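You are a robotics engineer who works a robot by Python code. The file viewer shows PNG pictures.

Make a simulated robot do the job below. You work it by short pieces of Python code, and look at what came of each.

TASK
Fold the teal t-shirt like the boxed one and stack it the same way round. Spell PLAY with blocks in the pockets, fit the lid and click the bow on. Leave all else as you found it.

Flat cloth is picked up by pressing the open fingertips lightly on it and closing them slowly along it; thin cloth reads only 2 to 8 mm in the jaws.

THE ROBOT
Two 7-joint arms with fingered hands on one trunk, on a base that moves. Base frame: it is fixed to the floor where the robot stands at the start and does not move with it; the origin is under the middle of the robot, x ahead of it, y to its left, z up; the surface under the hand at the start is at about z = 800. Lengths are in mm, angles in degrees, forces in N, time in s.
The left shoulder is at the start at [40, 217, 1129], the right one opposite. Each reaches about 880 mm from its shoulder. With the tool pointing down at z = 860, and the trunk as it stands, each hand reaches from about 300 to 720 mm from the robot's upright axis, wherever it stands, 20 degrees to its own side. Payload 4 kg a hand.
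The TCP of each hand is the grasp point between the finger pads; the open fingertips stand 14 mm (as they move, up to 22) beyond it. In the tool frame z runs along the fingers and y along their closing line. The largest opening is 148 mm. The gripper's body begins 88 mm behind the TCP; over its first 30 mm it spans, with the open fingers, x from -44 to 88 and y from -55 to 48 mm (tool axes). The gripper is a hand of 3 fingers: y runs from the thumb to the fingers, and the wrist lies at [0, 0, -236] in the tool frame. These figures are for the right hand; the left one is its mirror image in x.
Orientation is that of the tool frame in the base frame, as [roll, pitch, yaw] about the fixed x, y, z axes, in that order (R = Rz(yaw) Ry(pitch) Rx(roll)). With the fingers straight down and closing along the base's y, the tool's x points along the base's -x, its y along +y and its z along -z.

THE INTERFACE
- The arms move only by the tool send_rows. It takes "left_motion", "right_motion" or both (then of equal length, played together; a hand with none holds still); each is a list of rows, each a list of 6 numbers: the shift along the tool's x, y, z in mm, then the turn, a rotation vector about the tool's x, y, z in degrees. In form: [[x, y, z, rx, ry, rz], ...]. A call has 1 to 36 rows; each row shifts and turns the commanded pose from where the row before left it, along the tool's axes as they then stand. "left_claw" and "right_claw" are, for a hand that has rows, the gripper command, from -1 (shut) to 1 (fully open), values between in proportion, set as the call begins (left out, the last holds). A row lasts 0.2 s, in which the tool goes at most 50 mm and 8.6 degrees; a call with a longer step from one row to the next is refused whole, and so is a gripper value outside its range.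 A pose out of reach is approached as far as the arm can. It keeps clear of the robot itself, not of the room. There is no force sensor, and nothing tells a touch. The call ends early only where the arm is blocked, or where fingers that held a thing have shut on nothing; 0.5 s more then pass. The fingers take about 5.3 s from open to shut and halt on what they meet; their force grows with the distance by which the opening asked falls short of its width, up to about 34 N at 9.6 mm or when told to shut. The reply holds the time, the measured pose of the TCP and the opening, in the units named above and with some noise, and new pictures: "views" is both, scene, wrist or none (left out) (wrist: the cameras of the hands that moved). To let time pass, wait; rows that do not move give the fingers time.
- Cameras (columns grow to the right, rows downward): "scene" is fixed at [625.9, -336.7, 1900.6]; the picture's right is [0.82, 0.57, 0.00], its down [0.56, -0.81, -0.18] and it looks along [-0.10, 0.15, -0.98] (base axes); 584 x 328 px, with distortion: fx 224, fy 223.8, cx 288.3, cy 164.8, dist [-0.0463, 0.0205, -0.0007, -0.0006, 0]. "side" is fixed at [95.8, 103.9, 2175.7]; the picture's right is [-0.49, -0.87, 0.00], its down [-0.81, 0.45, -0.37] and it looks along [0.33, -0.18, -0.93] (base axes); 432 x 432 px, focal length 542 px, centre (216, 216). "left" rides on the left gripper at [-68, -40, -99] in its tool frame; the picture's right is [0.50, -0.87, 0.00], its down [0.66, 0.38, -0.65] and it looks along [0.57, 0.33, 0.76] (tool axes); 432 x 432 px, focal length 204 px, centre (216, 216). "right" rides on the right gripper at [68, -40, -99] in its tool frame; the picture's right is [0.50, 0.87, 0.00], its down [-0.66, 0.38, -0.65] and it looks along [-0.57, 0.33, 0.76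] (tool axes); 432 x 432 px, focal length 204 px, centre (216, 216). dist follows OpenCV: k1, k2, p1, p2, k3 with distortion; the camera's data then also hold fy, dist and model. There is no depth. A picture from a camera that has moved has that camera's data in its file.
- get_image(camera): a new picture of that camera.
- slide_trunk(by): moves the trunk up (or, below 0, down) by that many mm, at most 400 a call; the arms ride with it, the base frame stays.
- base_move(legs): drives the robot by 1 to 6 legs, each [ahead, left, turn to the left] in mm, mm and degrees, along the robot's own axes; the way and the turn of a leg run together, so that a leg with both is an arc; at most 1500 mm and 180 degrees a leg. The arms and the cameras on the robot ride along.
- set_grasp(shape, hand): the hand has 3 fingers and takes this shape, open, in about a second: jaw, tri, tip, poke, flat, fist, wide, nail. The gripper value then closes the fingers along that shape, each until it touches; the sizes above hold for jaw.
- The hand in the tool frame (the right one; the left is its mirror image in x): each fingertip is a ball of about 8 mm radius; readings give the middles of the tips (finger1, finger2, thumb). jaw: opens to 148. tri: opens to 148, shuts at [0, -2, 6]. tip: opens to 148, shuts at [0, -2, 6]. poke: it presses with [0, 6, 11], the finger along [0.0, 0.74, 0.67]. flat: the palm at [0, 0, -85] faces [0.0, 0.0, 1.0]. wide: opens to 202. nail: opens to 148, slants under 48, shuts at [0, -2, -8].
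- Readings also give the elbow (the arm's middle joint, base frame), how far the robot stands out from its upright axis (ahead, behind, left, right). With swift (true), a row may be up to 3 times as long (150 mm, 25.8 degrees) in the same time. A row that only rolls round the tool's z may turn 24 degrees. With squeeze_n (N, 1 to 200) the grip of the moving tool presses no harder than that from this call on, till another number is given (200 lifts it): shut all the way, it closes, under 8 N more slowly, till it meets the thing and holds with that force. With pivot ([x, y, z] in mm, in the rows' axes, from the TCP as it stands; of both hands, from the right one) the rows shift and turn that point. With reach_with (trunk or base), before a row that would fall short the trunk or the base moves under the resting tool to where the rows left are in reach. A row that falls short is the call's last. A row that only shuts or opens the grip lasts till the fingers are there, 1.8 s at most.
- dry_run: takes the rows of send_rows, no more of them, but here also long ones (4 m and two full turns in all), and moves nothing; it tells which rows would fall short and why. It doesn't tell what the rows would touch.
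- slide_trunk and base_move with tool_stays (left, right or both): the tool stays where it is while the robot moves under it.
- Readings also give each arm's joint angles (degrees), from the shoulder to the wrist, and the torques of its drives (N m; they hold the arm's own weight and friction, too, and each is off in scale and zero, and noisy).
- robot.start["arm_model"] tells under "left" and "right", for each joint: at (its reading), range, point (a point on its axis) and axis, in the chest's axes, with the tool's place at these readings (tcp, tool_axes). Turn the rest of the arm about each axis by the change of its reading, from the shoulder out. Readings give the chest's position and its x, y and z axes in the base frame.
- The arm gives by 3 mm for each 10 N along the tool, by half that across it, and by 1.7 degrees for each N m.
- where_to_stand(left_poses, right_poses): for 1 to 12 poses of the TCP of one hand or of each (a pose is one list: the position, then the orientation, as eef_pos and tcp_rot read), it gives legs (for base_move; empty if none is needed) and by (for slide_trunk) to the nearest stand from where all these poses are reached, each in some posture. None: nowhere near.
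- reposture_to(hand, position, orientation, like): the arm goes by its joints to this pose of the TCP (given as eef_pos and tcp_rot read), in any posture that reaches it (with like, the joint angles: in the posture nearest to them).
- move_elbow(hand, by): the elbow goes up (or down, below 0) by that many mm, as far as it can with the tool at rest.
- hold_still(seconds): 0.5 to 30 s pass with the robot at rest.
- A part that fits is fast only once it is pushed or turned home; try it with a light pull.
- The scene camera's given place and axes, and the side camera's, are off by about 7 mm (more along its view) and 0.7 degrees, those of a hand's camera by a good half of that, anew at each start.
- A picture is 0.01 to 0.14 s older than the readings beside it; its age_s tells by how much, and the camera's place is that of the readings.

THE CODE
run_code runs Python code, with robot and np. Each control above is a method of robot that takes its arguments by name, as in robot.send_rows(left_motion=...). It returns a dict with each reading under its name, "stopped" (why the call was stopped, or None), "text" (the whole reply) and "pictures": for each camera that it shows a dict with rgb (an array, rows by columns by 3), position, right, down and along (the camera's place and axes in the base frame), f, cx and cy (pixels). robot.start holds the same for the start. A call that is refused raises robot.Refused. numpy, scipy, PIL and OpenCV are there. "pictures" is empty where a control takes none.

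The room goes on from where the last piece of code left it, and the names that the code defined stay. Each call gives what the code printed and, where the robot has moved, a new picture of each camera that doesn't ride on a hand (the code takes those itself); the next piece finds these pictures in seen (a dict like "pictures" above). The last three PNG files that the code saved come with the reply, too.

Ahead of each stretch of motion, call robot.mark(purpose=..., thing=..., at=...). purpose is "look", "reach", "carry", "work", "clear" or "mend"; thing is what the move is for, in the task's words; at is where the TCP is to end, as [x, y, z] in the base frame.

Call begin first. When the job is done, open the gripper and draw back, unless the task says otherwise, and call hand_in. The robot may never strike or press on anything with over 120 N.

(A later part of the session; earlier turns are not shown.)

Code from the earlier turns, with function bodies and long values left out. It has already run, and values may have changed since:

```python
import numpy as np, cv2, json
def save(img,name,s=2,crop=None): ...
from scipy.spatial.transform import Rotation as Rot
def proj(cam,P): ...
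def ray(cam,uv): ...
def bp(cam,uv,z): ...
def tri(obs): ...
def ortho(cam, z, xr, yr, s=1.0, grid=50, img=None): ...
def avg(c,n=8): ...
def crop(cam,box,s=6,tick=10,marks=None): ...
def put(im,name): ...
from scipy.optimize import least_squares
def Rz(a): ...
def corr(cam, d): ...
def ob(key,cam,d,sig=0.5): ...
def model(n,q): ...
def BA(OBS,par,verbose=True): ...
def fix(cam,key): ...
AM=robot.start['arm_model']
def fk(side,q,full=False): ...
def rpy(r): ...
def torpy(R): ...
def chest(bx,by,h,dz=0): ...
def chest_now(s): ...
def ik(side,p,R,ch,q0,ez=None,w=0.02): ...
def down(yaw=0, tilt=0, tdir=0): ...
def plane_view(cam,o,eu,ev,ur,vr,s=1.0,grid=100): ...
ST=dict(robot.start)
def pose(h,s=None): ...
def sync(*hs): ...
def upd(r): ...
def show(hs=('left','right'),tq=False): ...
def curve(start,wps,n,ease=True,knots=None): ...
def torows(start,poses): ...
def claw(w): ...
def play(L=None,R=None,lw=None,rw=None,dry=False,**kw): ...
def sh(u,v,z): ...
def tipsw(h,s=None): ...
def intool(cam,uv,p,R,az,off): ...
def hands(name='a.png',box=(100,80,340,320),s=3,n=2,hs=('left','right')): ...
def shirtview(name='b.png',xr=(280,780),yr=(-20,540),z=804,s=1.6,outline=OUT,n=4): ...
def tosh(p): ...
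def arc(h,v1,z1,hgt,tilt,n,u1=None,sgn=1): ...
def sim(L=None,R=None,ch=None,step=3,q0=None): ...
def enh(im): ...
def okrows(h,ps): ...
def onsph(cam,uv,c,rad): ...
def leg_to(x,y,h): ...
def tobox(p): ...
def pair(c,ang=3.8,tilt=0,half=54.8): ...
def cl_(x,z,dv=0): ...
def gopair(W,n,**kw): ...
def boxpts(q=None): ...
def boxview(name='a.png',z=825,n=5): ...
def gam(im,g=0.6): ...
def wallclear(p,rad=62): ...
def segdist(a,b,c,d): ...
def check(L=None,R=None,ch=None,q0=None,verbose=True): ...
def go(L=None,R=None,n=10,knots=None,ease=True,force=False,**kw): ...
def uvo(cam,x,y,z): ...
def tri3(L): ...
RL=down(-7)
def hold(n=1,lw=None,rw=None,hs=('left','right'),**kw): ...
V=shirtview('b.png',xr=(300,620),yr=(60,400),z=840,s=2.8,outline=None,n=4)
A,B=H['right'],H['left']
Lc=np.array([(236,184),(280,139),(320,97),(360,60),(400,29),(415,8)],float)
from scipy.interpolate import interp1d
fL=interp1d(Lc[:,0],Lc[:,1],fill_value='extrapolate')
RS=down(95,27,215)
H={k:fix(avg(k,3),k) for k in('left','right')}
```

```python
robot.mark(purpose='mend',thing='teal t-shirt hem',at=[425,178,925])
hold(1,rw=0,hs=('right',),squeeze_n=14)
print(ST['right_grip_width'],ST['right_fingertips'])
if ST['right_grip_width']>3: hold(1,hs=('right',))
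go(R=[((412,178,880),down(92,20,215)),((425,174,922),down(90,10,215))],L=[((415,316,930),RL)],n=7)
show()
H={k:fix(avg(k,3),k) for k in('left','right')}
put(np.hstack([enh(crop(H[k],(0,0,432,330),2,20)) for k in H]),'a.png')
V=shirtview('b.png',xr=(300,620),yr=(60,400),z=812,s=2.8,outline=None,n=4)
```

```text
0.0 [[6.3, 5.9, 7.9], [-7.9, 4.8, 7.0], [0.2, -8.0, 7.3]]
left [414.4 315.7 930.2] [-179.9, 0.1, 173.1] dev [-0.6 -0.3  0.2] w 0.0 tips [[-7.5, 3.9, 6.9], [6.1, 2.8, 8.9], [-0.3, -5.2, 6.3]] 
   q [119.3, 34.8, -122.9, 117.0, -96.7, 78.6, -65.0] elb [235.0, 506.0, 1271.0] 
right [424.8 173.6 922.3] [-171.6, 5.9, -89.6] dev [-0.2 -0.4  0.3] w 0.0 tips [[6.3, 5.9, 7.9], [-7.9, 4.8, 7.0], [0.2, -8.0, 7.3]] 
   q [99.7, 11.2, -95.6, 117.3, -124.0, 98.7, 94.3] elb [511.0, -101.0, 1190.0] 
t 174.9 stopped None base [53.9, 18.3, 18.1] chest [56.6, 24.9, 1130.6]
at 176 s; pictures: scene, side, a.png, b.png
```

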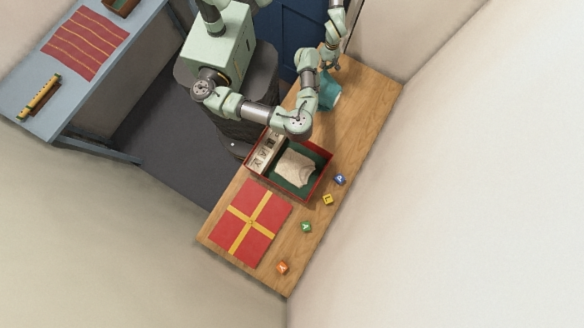

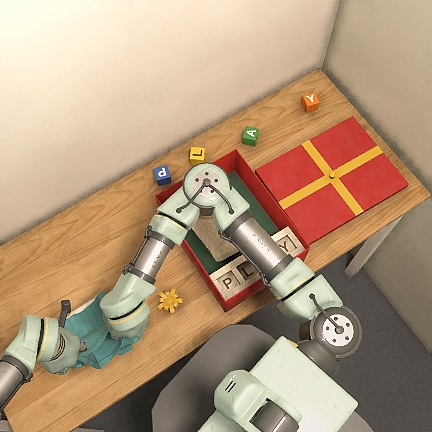

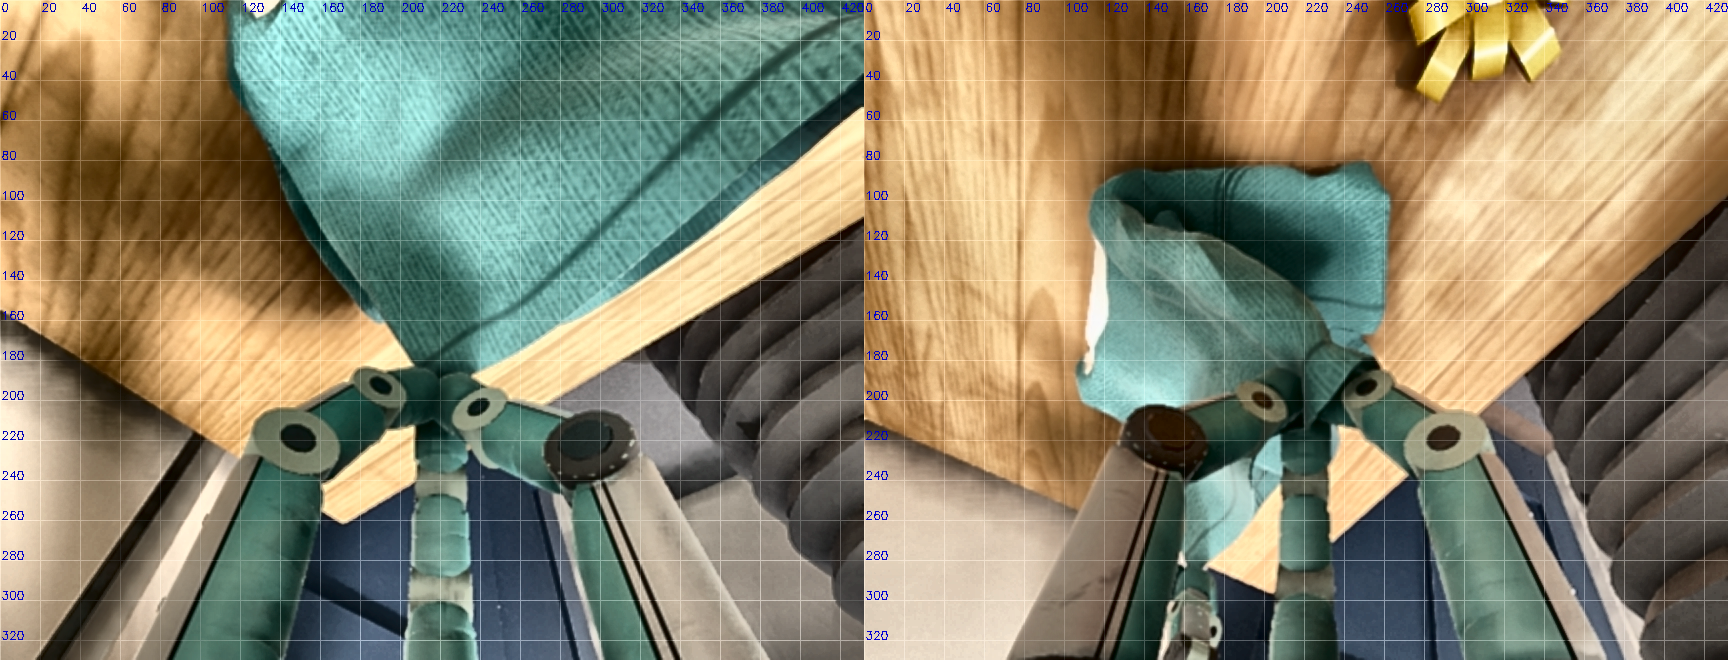

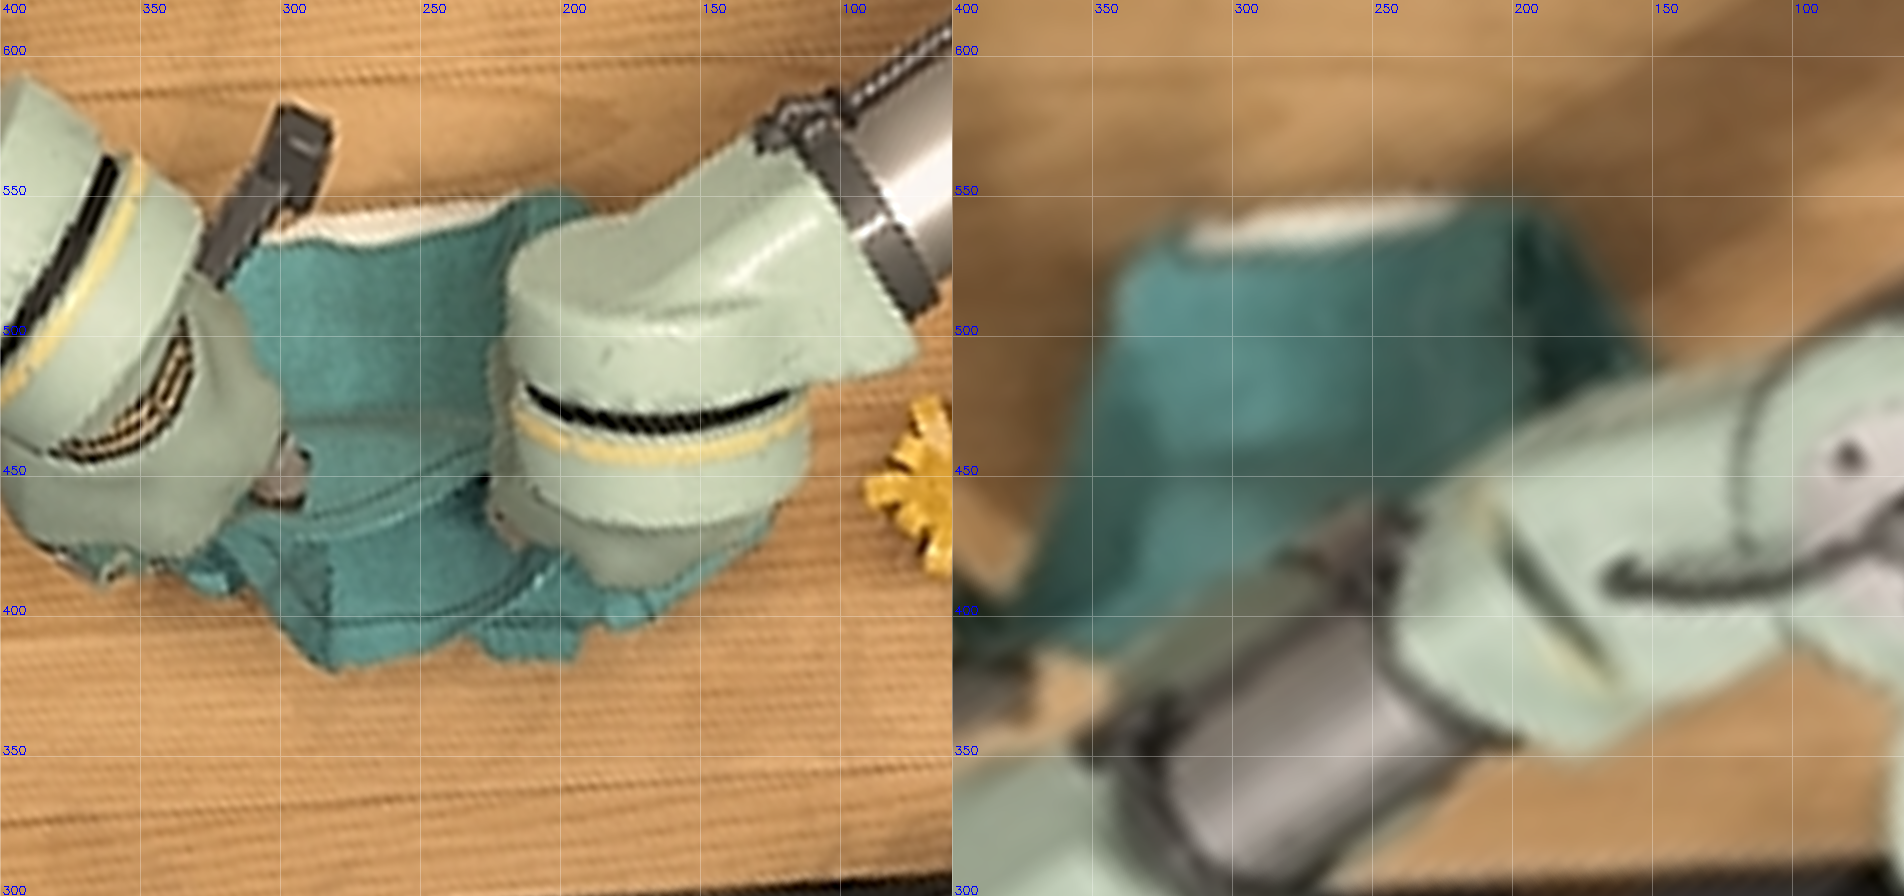

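```python
robot.mark(purpose='mend',thing='teal t-shirt hem',at=[600,186,965])
RR=down(85,0,215)
go(L=[((480,322,968),RL),((545,327,978),RL),((592,330,962),RL)],R=[((490,178,968),RR),((555,183,978),RR),((602,186,962),RR)],n=9)
show()
H={k:fix(avg(k,3),k) for k in('left','right')}
put(np.hstack([enh(crop(H[k],(0,0,432,330),2,20)) for k in H]),'a.png')
V=shirtview('b.png',xr=(320,700),yr=(60,420),z=812,s=2.6,outline=None,n=4)
```

```text
left [591.4 329.  963.2] [179.9, 0.1, 173.1] dev [-0.6 -1.   1.2] w 0.0 tips [[-7.5, 3.9, 6.9], [6.1, 2.8, 8.9], [-0.3, -5.2, 6.3]] 
   q [112.0, 15.4, -121.7, 66.7, -87.3, 91.4, -100.1] elb [324.0, 413.1, 1251.0] 
right [602.1 184.8 962.6] [-179.9, 0.3, -95.1] dev [ 0.1 -1.2  0.6] w 0.0 tips [[6.3, 5.9, 7.9], [-7.9, 4.8, 7.0], [0.2, -8.0, 7.3]] 
   q [103.3, 8.0, -100.8, 68.5, -107.5, 104.2, 49.1] elb [503.0, -82.0, 1210.0] 
t 178.4 stopped None base [53.9, 18.3, 18.1] chest [57.4, 24.7, 1130.6]
at 184 s; pictures: scene, side, a.png, b.png
```

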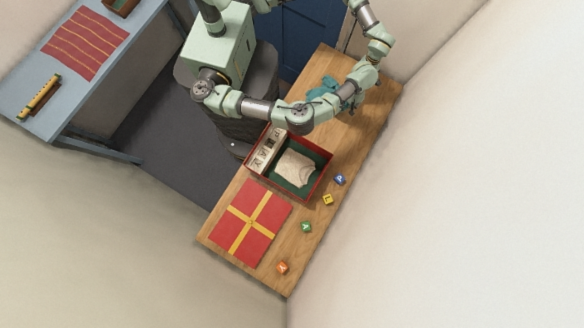

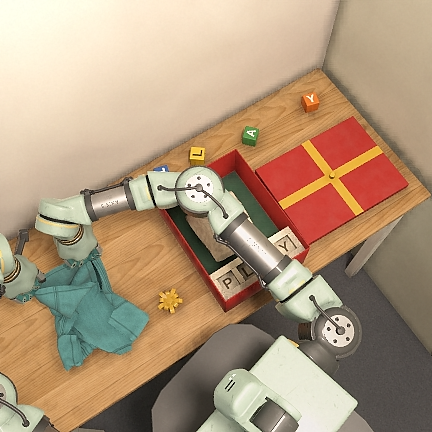

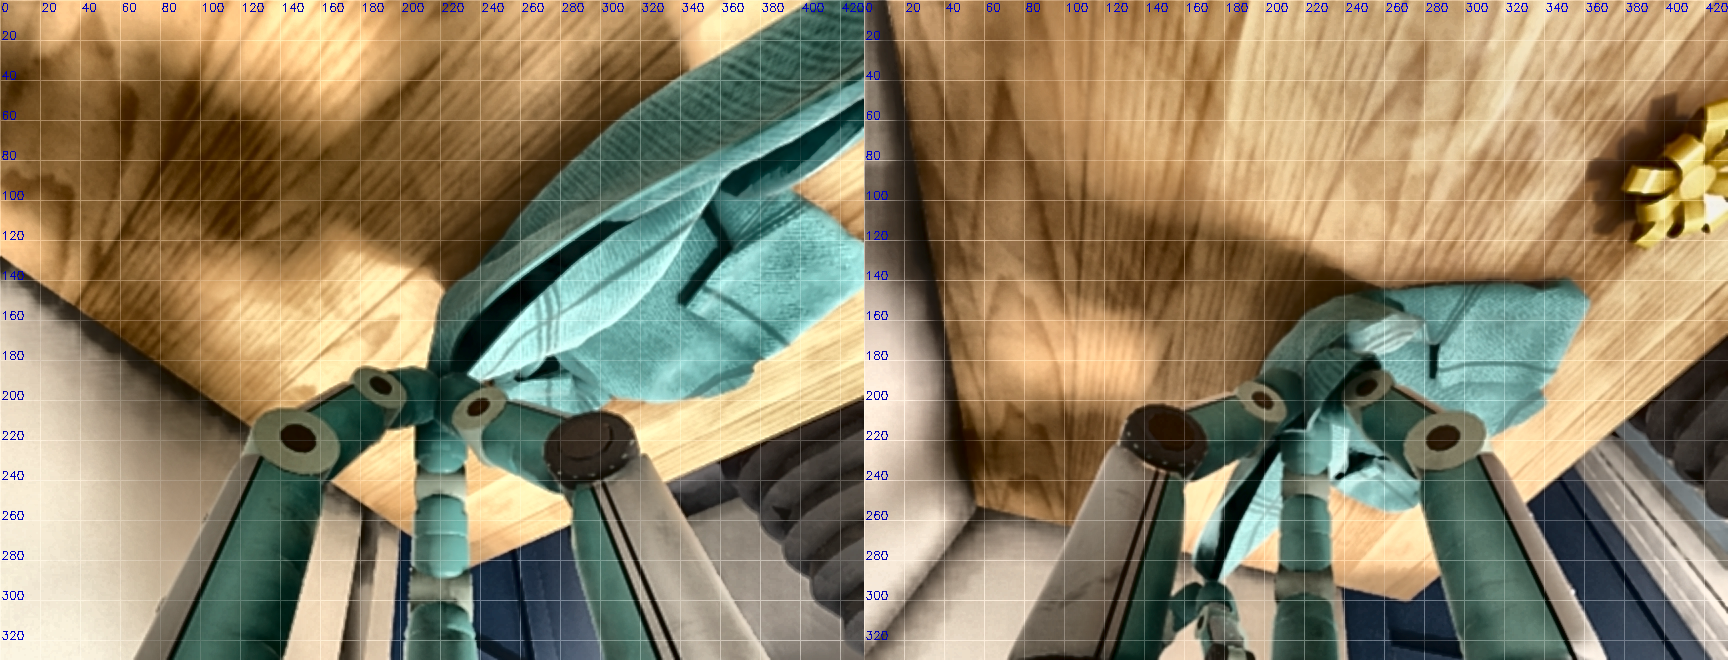

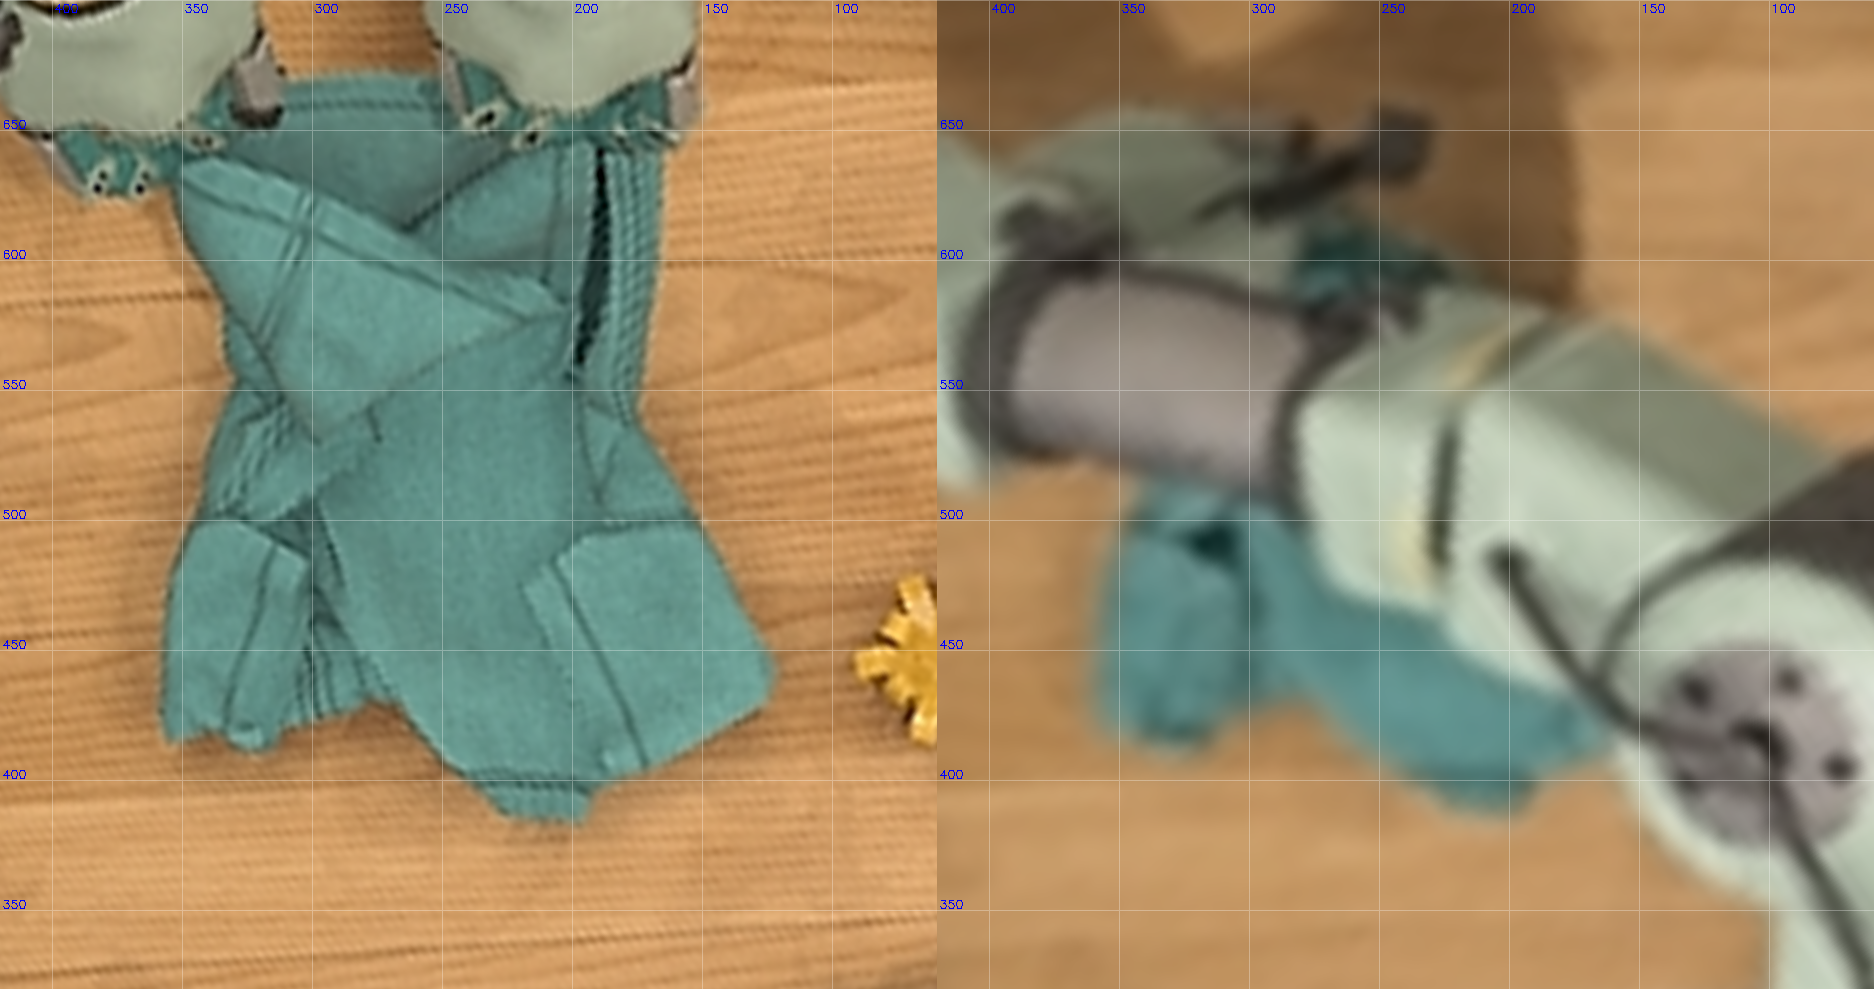

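```python
robot.mark(purpose='mend',thing='teal t-shirt hem',at=[724,193,824])
def tl(yaw,t,az=190): return down(yaw,t,az)
WL=[((650,333,915),tl(-7,12)),((692,336,862),tl(-7,22)),((716,337,822),tl(-7,27))]
WR=[((660,189,915),tl(85,12,210)),((702,192,862),tl(85,22,210)),((726,193,822),tl(85,27,210))]
go(L=WL,R=WR,n=10)
show()
H={k:fix(avg(k,2),k) for k in('left','right')}
put(np.hstack([enh(crop(H[k],(0,0,432,330),2,20)) for k in H]),'a.png')
V=shirtview('b.png',xr=(340,780),yr=(60,440),z=810,s=2.4,outline=None,n=3)
```

```text
left [716.6 336.9 823.2] [171.3, 25.6, 171.0] dev [ 0.6 -0.1  1.2] w 0.0 tips [[-5.2, 4.7, 7.1], [5.2, 3.7, 7.9], [-0.3, -5.2, 6.3]] 
   q [93.0, 10.9, -120.1, 57.1, -105.5, 53.8, -76.0] elb [357.0, 394.0, 1135.0] 
right [725.8 192.1 823.4] [-157.1, 15.1, -92.0] dev [-0.2 -0.9  1.4] w 0.0 tips [[6.3, 5.9, 7.9], [-7.9, 4.8, 7.0], [0.2, -8.0, 7.3]] 
   q [85.2, 13.3, -100.3, 67.5, -130.5, 69.0, 66.8] elb [516.0, -113.0, 1096.0] 
t 186.1 stopped None base [53.9, 18.3, 18.1] chest [57.7, 24.4, 1130.6]
at 192 s; pictures: scene, side, a.png, b.png
```

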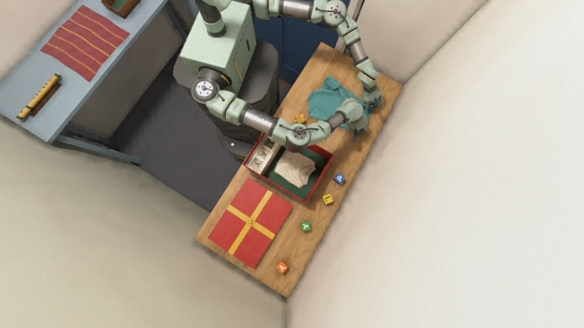

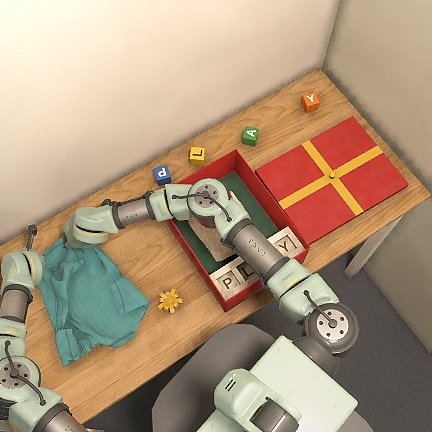

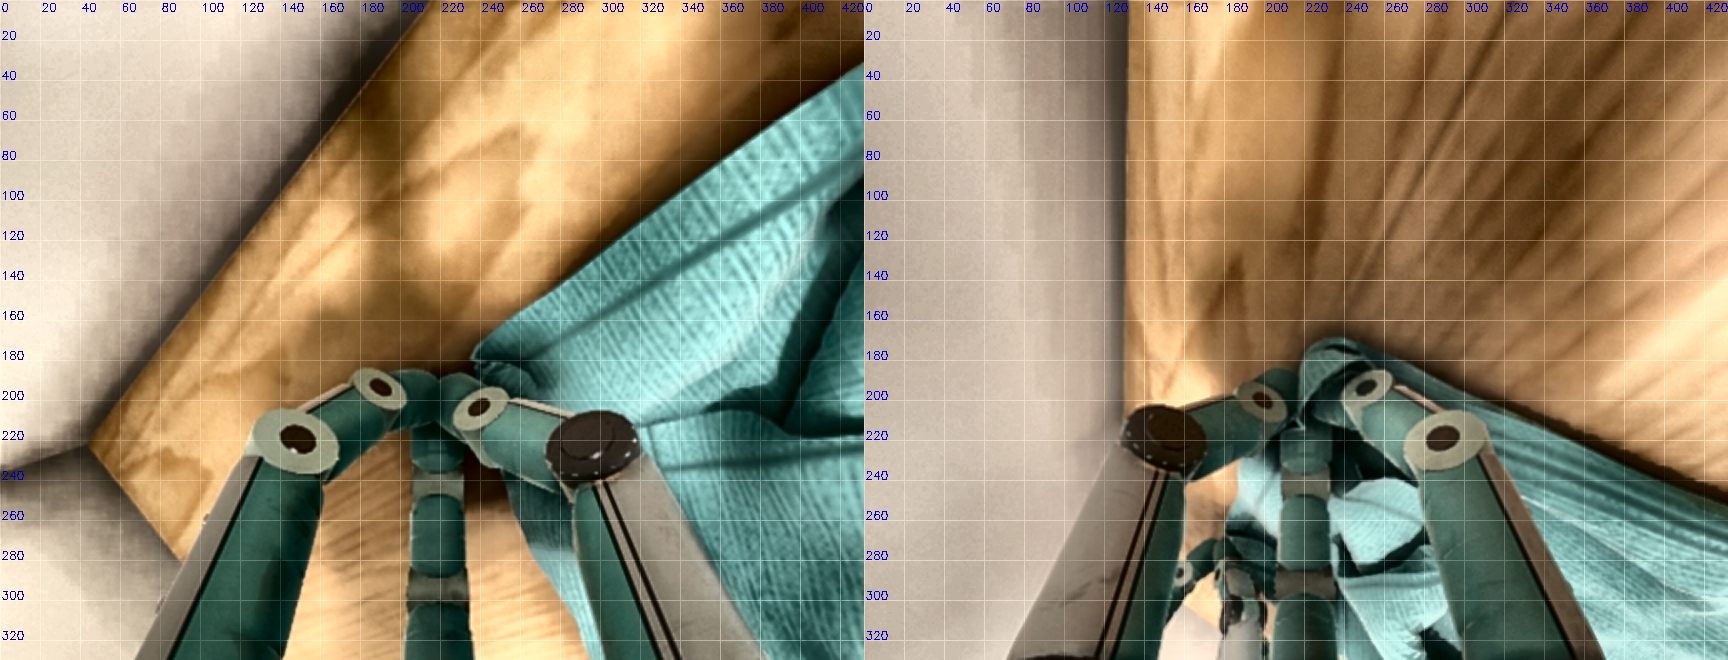

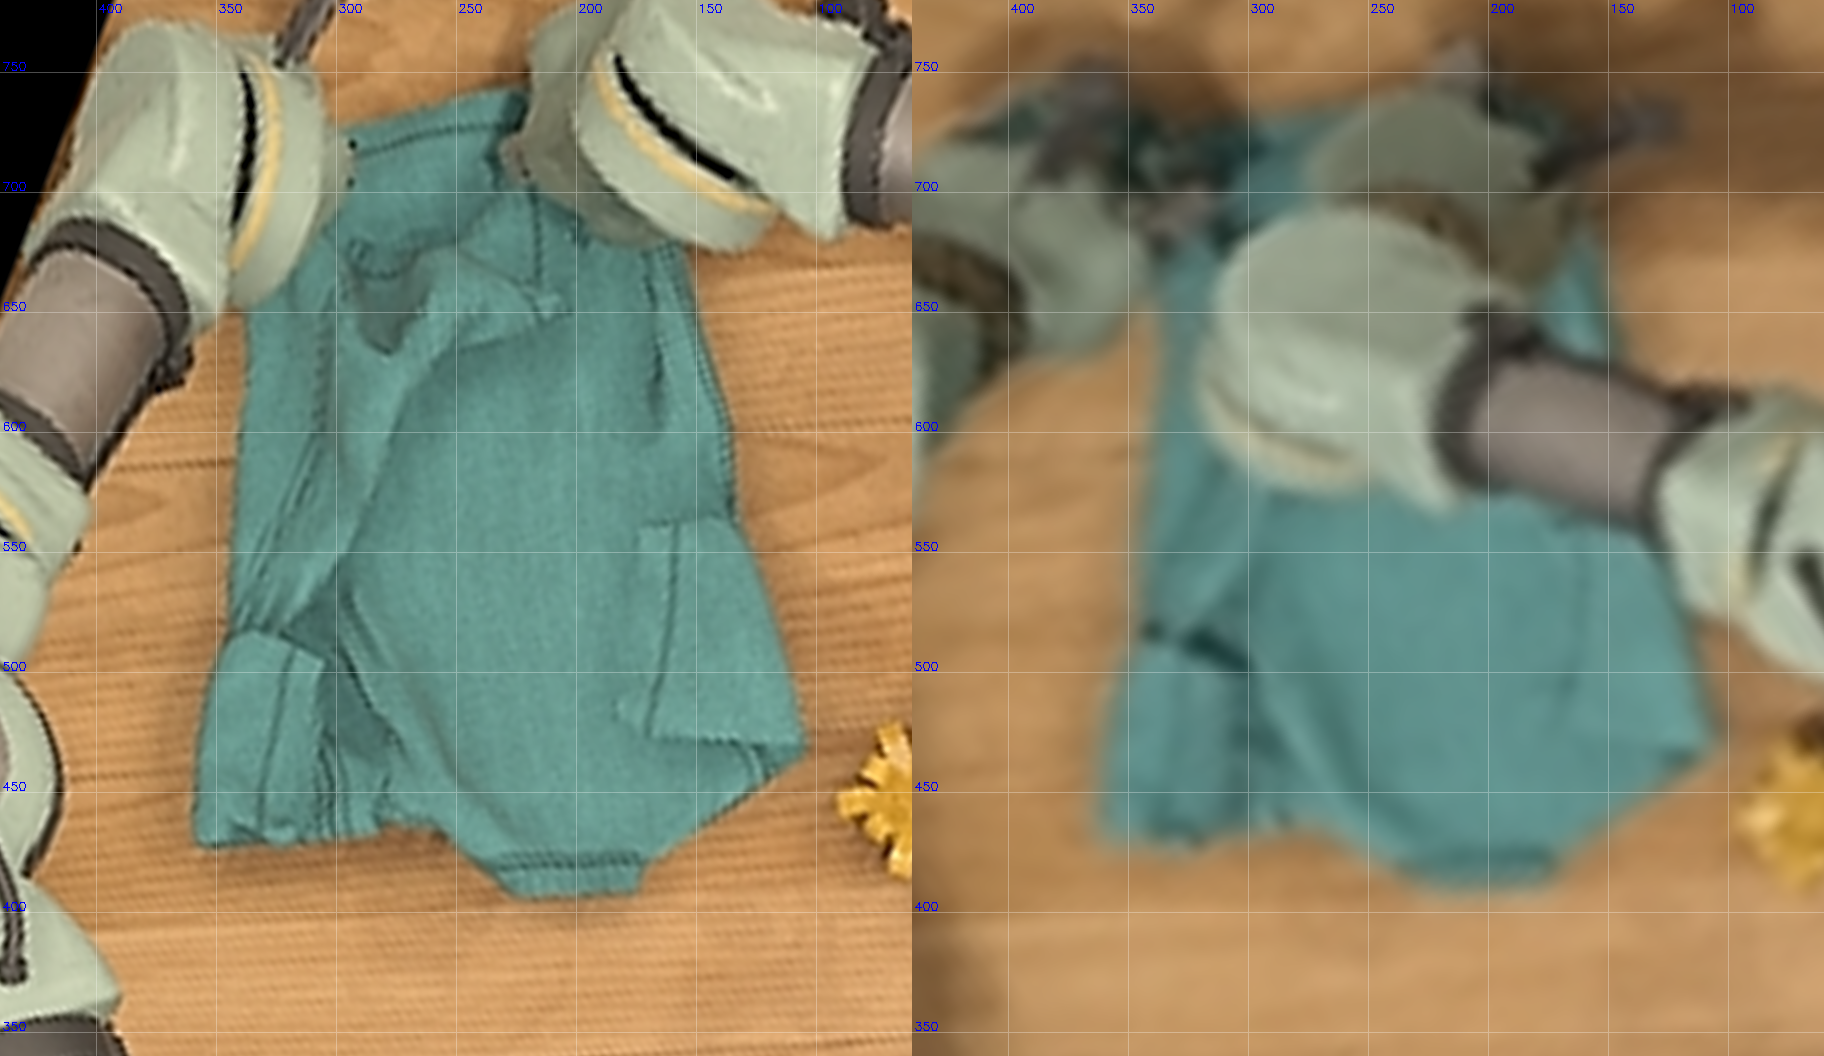

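```python
def ik3(side,p,R,ch,q3,q0=None):
    cp,cR=ch; pl=cR.T@(np.array(p,float)-cp); Rl=cR.T@R
    lo,hi=np.array(AM[side]['range']).T; q0=np.array(ST[side+'_joint angles'] if q0 is None else q0,float); q0[3]=max(q0[3],60)
    def res(q):
        a,b,pts,_=fk(side,q)
        return np.r_[a-pl,np.degrees(Rot.from_matrix(Rl.T@b).as_rotvec())*4,0.3*(q[2]-q3),0.003*(q-q0)]
    s=least_squares(res,np.clip(q0,lo+1,hi-1),bounds=(lo,hi))
    a,b,pts,_=fk(side,s.x)
    return s.x,float(np.linalg.norm(res(s.x)[:6])),(cR@pts.T).T+cp
KL=[((434,352,816),down(0)),((680,410,1120),down(0,45,195)),((400,360,880),down(0)),((405,215,840),down(0)),((660,385,816),down(0)),((365,300,816),down(0))]
KR=[((471,114,816),down(80)),((700,112,1120),down(80,45,205)),((410,125,860),down(80)),((410,225,835),down(80)),((680,135,816),down(80)),((673,225,830),down(80)),((375,175,816),down(80))]
for B_ in [(54,18.3,18.1,3),(70,0,15,3),(72,-30,12,3),(72,-50,8,3),(72,-50,8,-50),(72,-70,3,3)]:
    ch=chest(*B_); print('BASE',B_)
    for p,R in KL:
        q,e,pts=ik3('left',p,R,ch,-126); print('  L',p,np.round(q).astype(int).tolist(),'e%.1f'%e,np.round(pts[3]).astype(int).tolist(),'wall %.0f'%min(wallclear(pts[3]),wallclear(pts[5],50)))
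    for p,R in KR:
        q,e,pts=ik3('right',p,R,ch,-98); print('  R',p,np.round(q).astype(int).tolist(),'e%.1f'%e,np.round(pts[3]).astype(int).tolist())
```

```text
BASE (54, 18.3, 18.1, 3)
  L (434, 352, 816) [103, 36, -126, 108, -107, 71, -60] e0.0 [254, 517, 1188] wall 23
  L (680, 410, 1120) [126, 25, -126, 80, -105, 56, -65] e0.0 [255, 453, 1318] wall 70
  L (400, 360, 880) [113, 41, -126, 117, -104, 77, -61] e0.0 [215, 535, 1230] wall 3
  L (405, 215, 840) [109, 18, -126, 119, -105, 65, -32] e0.0 [319, 431, 1231] wall 42
  L (660, 385, 816) [85, -1, -126, 11, -83, 93, -126] e7.9 [379, 320, 1087] wall 109
  L (365, 300, 816) [104, 36, -126, 126, -117, 72, -40] e0.0 [255, 517, 1189] wall 23
  R (471, 114, 816) [84, 20, -98, 108, -128, 99, 87] e0.0 [523, -157, 1094]
  R (700, 112, 1120) [115, 30, -98, 98, -133, 83, 77] e0.0 [495, -232, 1267]
  R (410, 125, 860) [90, 15, -98, 117, -124, 99, 100] e0.0 [523, -128, 1133]
  R (410, 225, 835) [87, 1, -98, 97, -124, 99, 95] e0.0 [498, -37, 1110]
  R (680, 135, 816) [85, 8, -98, 49, -117, 96, 40] e0.0 [513, -84, 1097]
  R (673, 225, 830) [84, -15, -98, 11, -115, 99, 24] e5.8 [447, 49, 1095]
  R (375, 175, 816) [83, 6, -98, 111, -131, 102, 103] e0.0 [507, -69, 1084]
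BASE (70, 0, 15, 3)
  L (434, 352, 816) [104, 45, -126, 113, -111, 73, -60] e0.0 [254, 522, 1181] wall 18
  L (680, 410, 1120) [128, 33, -126, 87, -110, 59, -64] e0.0 [258, 463, 1314] wall 62
  L (400, 360, 880) [114, 51, -126, 121, -108, 80, -63] e0.0 [211, 539, 1217] wall -2
  L (405, 215, 840) [108, 27, -126, 125, -110, 69, -30] e0.0 [331, 441, 1222] wall 29
  L (660, 385, 816) [91, 12, -126, 33, -83, 86, -114] e0.0 [390, 363, 1120] wall 100
  L (365, 300, 816) [103, 45, -126, 131, -121, 75, -41] e0.0 [254, 523, 1179] wall 17
  R (471, 114, 816) [84, 13, -98, 105, -128, 99, 87] e0.0 [527, -157, 1092]
  R (700, 112, 1120) [115, 24, -98, 96, -132, 83, 80] e0.0 [500, -233, 1275]
  R (410, 125, 860) [91, 8, -98, 114, -123, 99, 100] e0.0 [524, -127, 1134]
  R (410, 225, 835) [87, -6, -98, 92, -124, 99, 94] e0.0 [494, -39, 1109]
  R (680, 135, 816) [85, 1, -98, 44, -117, 97, 39] e0.0 [511, -83, 1096]
  R (673, 225, 830) [84, -20, -98, 11, -115, 98, 26] e13.2 [445, 35, 1095]
  R (375, 175, 816) [83, -1, -98, 107, -131, 102, 102] e0.0 [505, -70, 1083]
BASE (72, -30, 12, 3)
  L (434, 352, 816) [104, 53, -126, 113, -113, 76, -65] e0.0 [239, 511, 1173] wall 28
  L (680, 410, 1120) [129, 41, -126, 87, -112, 60, -68] e0.0 [254, 455, 1301] wall 69
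  L (400, 360, 880) [115, 60, -126, 121, -111, 85, -69] e0.0 [193, 527, 1202] wall 9
  L (405, 215, 840) [108, 36, -126, 128, -114, 72, -34] e0.0 [319, 444, 1210] wall 31
  L (660, 385, 816) [92, 19, -126, 37, -84, 85, -115] e0.0 [392, 359, 1126] wall 100
  L (365, 300, 816) [103, 55, -126, 132, -123, 78, -47] e0.0 [231, 516, 1168] wall 23
  R (471, 114, 816) [84, 5, -98, 97, -127, 99, 85] e0.0 [513, -159, 1093]
  R (700, 112, 1120) [114, 16, -98, 89, -130, 81, 79] e0.0 [492, -232, 1278]
  R (410, 125, 860) [91, 1, -98, 106, -121, 98, 97] e0.0 [509, -133, 1135]
  R (410, 225, 835) [87, -14, -98, 82, -122, 99, 88] e0.0 [470, -45, 1109]
  R (680, 135, 816) [83, -16, -98, 16, -116, 99, 24] e0.0 [462, -36, 1088]
  R (673, 225, 830) [84, -23, -97, 15, -116, 93, 32] e33.8 [436, 1, 1096]
  R (375, 175, 816) [83, -8, -98, 99, -129, 101, 98] e0.0 [486, -79, 1084]
BASE (72, -50, 8, 3)
  L (434, 352, 816) [105, 62, -126, 115, -115, 79, -69] e0.0 [229, 505, 1164] wall 34
  L (680, 410, 1120) [130, 48, -126, 89, -115, 64, -72] e0.0 [254, 454, 1287] wall 70
  L (400, 360, 880) [116, 69, -126, 122, -115, 90, -74] e0.0 [181, 520, 1184] wall 16
  L (405, 215, 840) [107, 45, -126, 131, -117, 76, -36] e0.0 [312, 448, 1198] wall 32
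  L (660, 385, 816) [93, 27, -126, 42, -85, 83, -113] e0.0 [394, 363, 1133] wall 100
  L (365, 300, 816) [104, 64, -126, 133, -125, 82, -52] e0.0 [215, 511, 1157] wall 27
  R (471, 114, 816) [84, -3, -98, 89, -126, 99, 81] e0.0 [493, -161, 1092]
  R (700, 112, 1120) [114, 7, -98, 82, -127, 78, 78] e0.0 [476, -228, 1279]
  R (410, 125, 860) [91, -6, -98, 99, -120, 98, 93] e0.0 [489, -140, 1136]
  R (410, 225, 835) [86, -22, -98, 73, -122, 99, 82] e0.0 [442, -50, 1107]
  R (680, 135, 816) [83, -23, -98, 12, -115, 95, 24] e17.9 [437, -45, 1087]
  R (673, 225, 830) [83, -23, -92, 24, -120, 89, 39] e56.2 [437, -45, 1094]
  R (375, 175, 816) [83, -15, -98, 91, -128, 101, 93] e0.0 [463, -88, 1085]
BASE (72, -50, 8, -50)
  L (434, 352, 816) [113, 63, -126, 116, -112, 85, -73] e0.0 [217, 506, 1136] wall 32
  L (680, 410, 1120) [135, 46, -126, 84, -108, 67, -79] e0.0 [251, 441, 1259] wall 79
  L (400, 360, 880) [125, 68, -126, 122, -111, 97, -79] e0.0 [173, 518, 1154] wall 18
  L (405, 215, 840) [117, 46, -126, 132, -108, 78, -40] e0.0 [296, 447, 1187] wall 42
  L (660, 385, 816) [99, 29, -126, 45, -87, 88, -114] e0.0 [388, 369, 1113] wall 96
  L (365, 300, 816) [114, 65, -126, 135, -118, 87, -56] e0.0 [203, 512, 1133] wall 25
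  R (471, 114, 816) [92, -3, -98, 91, -118, 98, 81] e0.0 [495, -162, 1090]
  R (700, 112, 1120) [120, 6, -98, 76, -120, 78, 72] e0.0 [460, -222, 1257]
  R (410, 125, 860) [101, -6, -98, 99, -109, 95, 93] e0.0 [483, -141, 1142]
  R (410, 225, 835) [95, -22, -98, 74, -112, 98, 83] e0.0 [442, -50, 1107]
  R (680, 135, 816) [88, -23, -98, 12, -115, 101, 21] e14.9 [439, -45, 1064]
  R (673, 225, 830) [89, -23, -92, 24, -118, 94, 37] e54.1 [439, -44, 1071]
  R (375, 175, 816) [93, -15, -98, 92, -117, 97, 96] e0.0 [465, -86, 1094]
BASE (72, -70, 3, 3)
  L (434, 352, 816) [106, 72, -126, 116, -118, 82, -73] e0.0 [217, 496, 1152] wall 42
  L (680, 410, 1120) [133, 58, -126, 91, -119, 68, -76] e0.0 [254, 453, 1266] wall 70
  L (400, 360, 880) [119, 80, -126, 123, -120, 97, -81] e0.0 [167, 508, 1158] wall 26
  L (405, 215, 840) [108, 57, -126, 134, -121, 81, -40] e0.0 [301, 452, 1182] wall 35
  L (660, 385, 816) [95, 37, -126, 48, -87, 81, -111] e0.0 [396, 367, 1140] wall 98
  L (365, 300, 816) [105, 76, -126, 134, -128, 86, -58] e0.0 [196, 503, 1143] wall 34
  R (471, 114, 816) [84, -12, -98, 80, -125, 99, 75] e0.0 [467, -162, 1091]
  R (700, 112, 1120) [114, -2, -98, 72, -123, 74, 75] e0.0 [454, -221, 1277]
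  R (410, 125, 860) [91, -14, -98, 90, -119, 98, 87] e0.0 [463, -146, 1136]
  R (410, 225, 835) [79, -23, -90, 74, -134, 103, 78] e30.2 [433, -97, 1071]
  R (680, 135, 816) [82, -23, -93, 23, -120, 91, 33] e41.7 [435, -97, 1087]
  R (673, 225, 830) [82, -23, -91, 33, -121, 84, 46] e85.4 [436, -97, 1089]
  R (375, 175, 816) [81, -23, -97, 82, -130, 103, 86] e0.2 [434, -97, 1079]
at 192 s; pictures: none, as the robot has not moved
```

```python
robot.mark(purpose='clear',thing='teal t-shirt hem',at=[700,190,880])
hold(2,lw=24,rw=30)
print(ST['left_grip_width'],ST['right_grip_width'])
robot.mark(purpose='mend',thing='teal t-shirt shoulders',at=[471,114,858])
RL=down(43); RR=down(43)
go(L=[((702,336,858),tl(-5,24)),((600,345,895),tl(15,10)),((470,352,880),RL),((431,353.5,858),RL)],
   R=[((712,188,860),tl(83,24,210)),((620,160,895),tl(66,10,210)),((500,122,880),RR),((471,114,858),RR)],n=13,lw=22,rw=22)
show()
H={k:fix(avg(k,3),k) for k in('left','right')}
put(np.hstack([enh(ortho(H['left'],810,(390,510),(280,400),6,grid=10)),enh(ortho(H['right'],810,(400,520),(50,170),6,grid=10))]),'a.png')
V=shirtview('b.png',xr=(340,780),yr=(60,440),z=810,s=2.4,outline=None,n=4)
```

```text
23.7 31.8
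left [430.7 353.3 858.4] [-179.6, 0.3, -137.1] dev [-0.3 -0.2  0.4] w 22.5 tips [[-17.1, 10.0, 5.9], [15.6, 10.6, 6.2], [-0.2, -19.5, 5.6]] 
   q [110.0, 37.2, -125.8, 111.7, -104.0, 73.6, -17.4] elb [241.0, 522.0, 1220.0] 
right [470.5 113.6 857.4] [-179.9, 0.1, -136.9] dev [-0.5 -0.4 -0.6] w 21.7 tips [[16.2, 8.4, 6.7], [-16.8, 9.3, 6.0], [0.4, -19.5, 5.7]] 
   q [89.1, 20.9, -95.7, 111.0, -125.2, 102.1, 123.3] elb [523.0, -161.0, 1123.0] 
t 198.4 stopped None base [53.9, 18.3, 18.1] chest [56.7, 24.8, 1131.3]
at 198 s; pictures: scene, side, a.png, b.png
```

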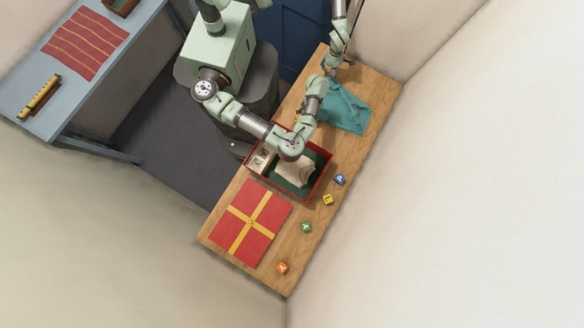

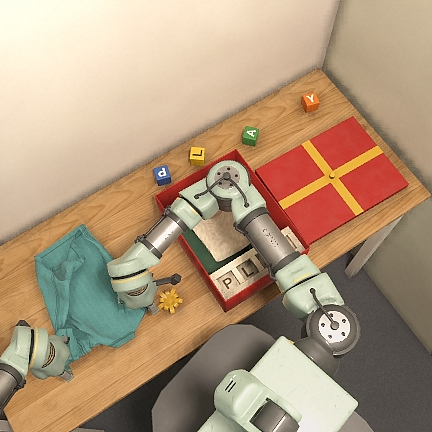

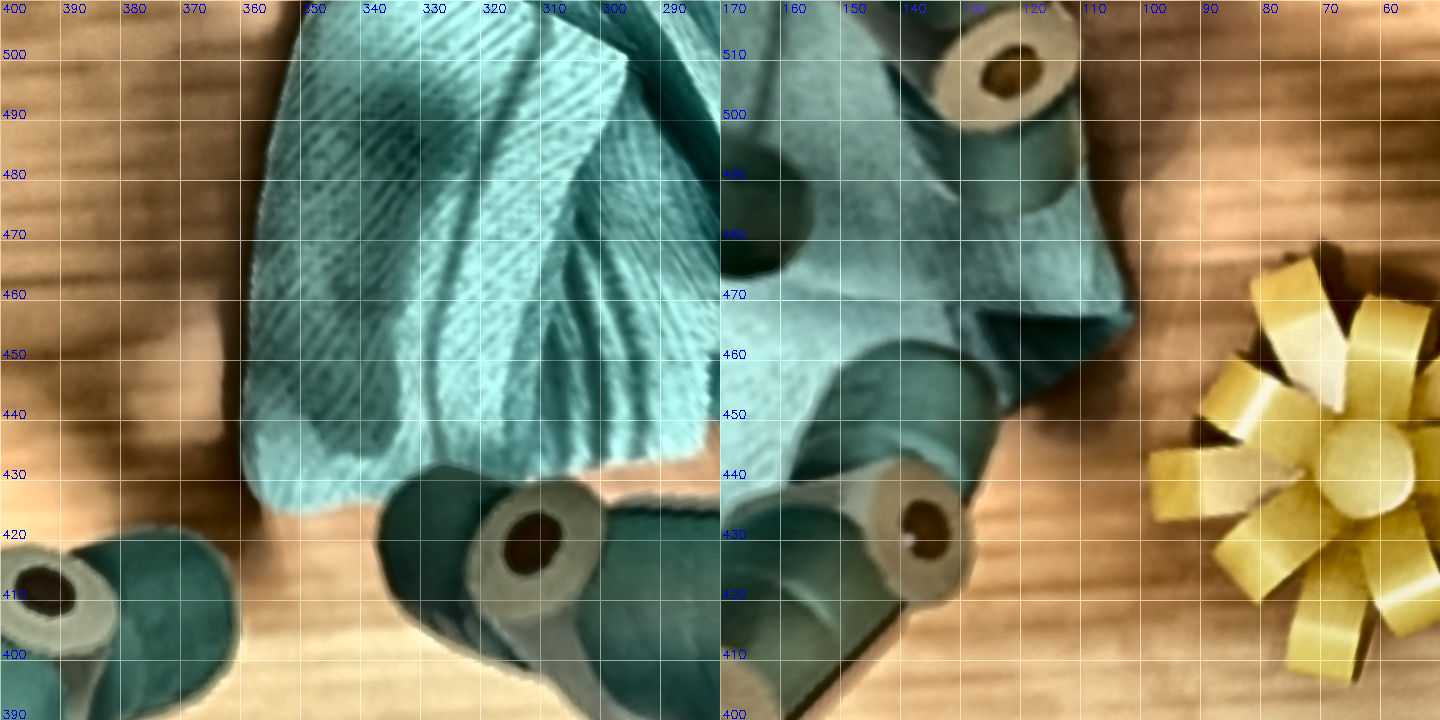

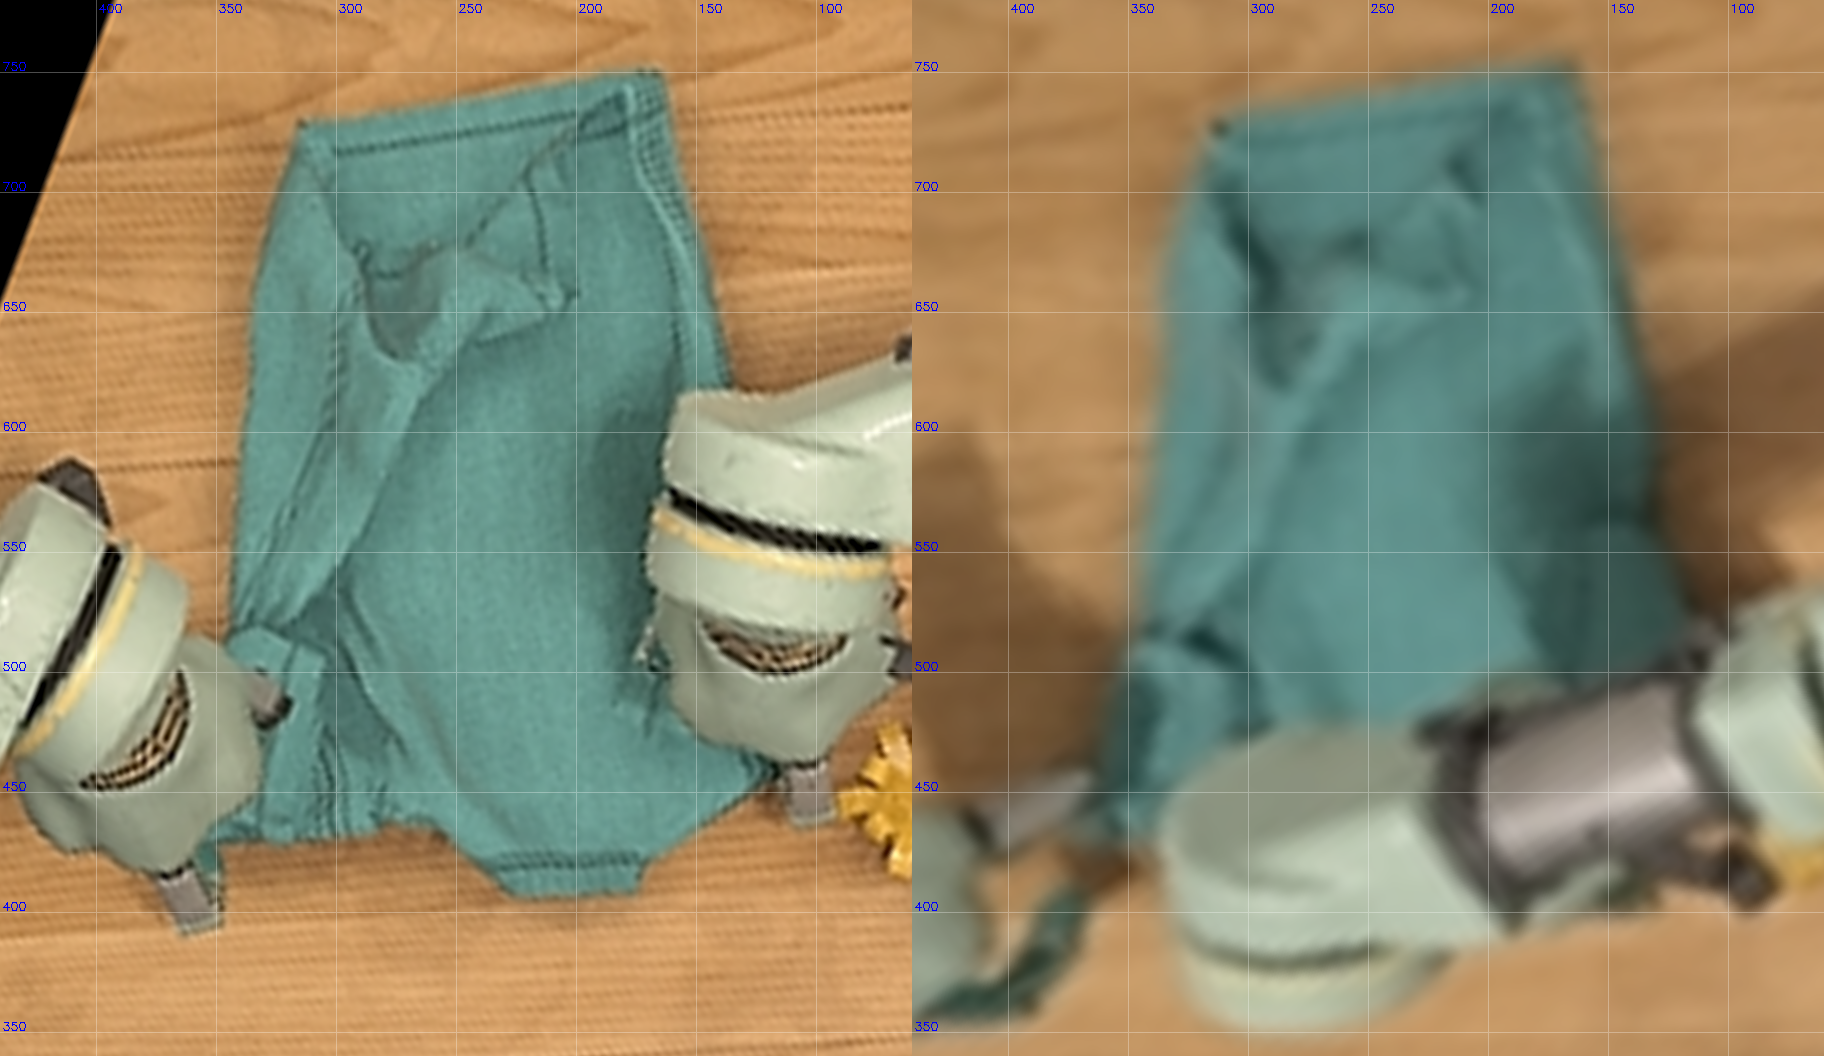

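```python
ch=chest_now(ST)
for p,R in [((431,353.5,816),RL),((425,378,845),down(43,15,290)),((425,378,845),down(43,20,290)),((425,378,845),down(43,20,320)),((425,378,845),down(43,20,260))]:
    q,e,pts=ik3('left',p,R,ch,-126); print(p,np.round(q).astype(int).tolist(),'e%.1f'%e,np.round(pts[3]).astype(int).tolist(),'wall %.0f'%min(wallclear(pts[3]),wallclear(pts[5],50)))
robot.mark(purpose='mend',thing='teal t-shirt shoulders',at=[471,113,816])
go(L=[((432,352.5,816),RL)],R=[((470.5,112.5,816),RR)],n=4)
show()
hold(1,lw=0,rw=0,squeeze_n=14)
show()
H={k:fix(avg(k,2),k) for k in('left','right')}
put(np.hstack([enh(crop(H[k],(100,80,340,320),3,20)) for k in H]),'a.png')
```

```text
(431, 353.5, 816) [104, 36, -126, 109, -107, 71, -16] e0.0 [254, 522, 1188] wall 18
(425, 378, 845) [107, 30, -126, 108, -114, 89, -18] e0.0 [276, 497, 1208] wall 31
(425, 378, 845) [106, 27, -126, 107, -117, 94, -18] e0.0 [291, 482, 1206] wall 24
(425, 378, 845) [105, 27, -126, 97, -106, 96, -31] e0.0 [295, 479, 1200] wall 22
(425, 378, 845) [106, 31, -126, 116, -128, 91, -6] e0.0 [275, 498, 1207] wall 32
left [431.8 352.1 817.8] [-179.6, 0.2, -137.1] dev [-0.2 -0.4  1.8] w 22.7 tips [[-17.1, 10.0, 5.9], [15.6, 10.6, 6.2], [-0.4, -17.9, 5.7]] 
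   q [104.7, 36.2, -126.5, 109.9, -107.4, 70.2, -14.9] elb [252.0, 521.0, 1193.0] 
right [470.5 112.3 818. ] [180.0, 0.4, -136.8] dev [ 0.  -0.2  2. ] w 22.1 tips [[16.2, 8.4, 6.7], [-15.8, 8.1, 5.9], [0.4, -19.5, 5.7]] 
   q [84.8, 20.9, -97.9, 110.0, -128.9, 99.0, 124.4] elb [521.0, -162.0, 1096.0] 
t 199.7 stopped None base [53.9, 18.3, 18.1] chest [56.1, 24.5, 1131.3]
left [432.1 351.9 817.6] [-179.6, 0.2, -137.1] dev [ 0.1 -0.6  1.6] w 0.0 tips [[-8.6, 4.2, 7.0], [6.4, 3.0, 7.0], [-0.2, -8.8, 6.4]] 
   q [104.7, 36.2, -126.5, 110.0, -107.5, 70.2, -14.7] elb [252.0, 521.0, 1193.0] 
right [470.9 112.3 818.5] [180.0, 0.4, -136.9] dev [ 0.4 -0.2  2.5] w 0.0 tips [[2.2, 2.4, 6.3], [-9.0, 4.8, 5.4], [-0.2, -7.0, 7.1]] 
   q [84.9, 20.9, -97.8, 110.0, -128.9, 99.1, 124.3] elb [521.0, -162.0, 1096.0] 
t 201.5 stopped None base [53.9, 18.3, 18.1] chest [56.2, 24.5, 1131.3]
at 202 s; pictures: scene, side, a.png
```

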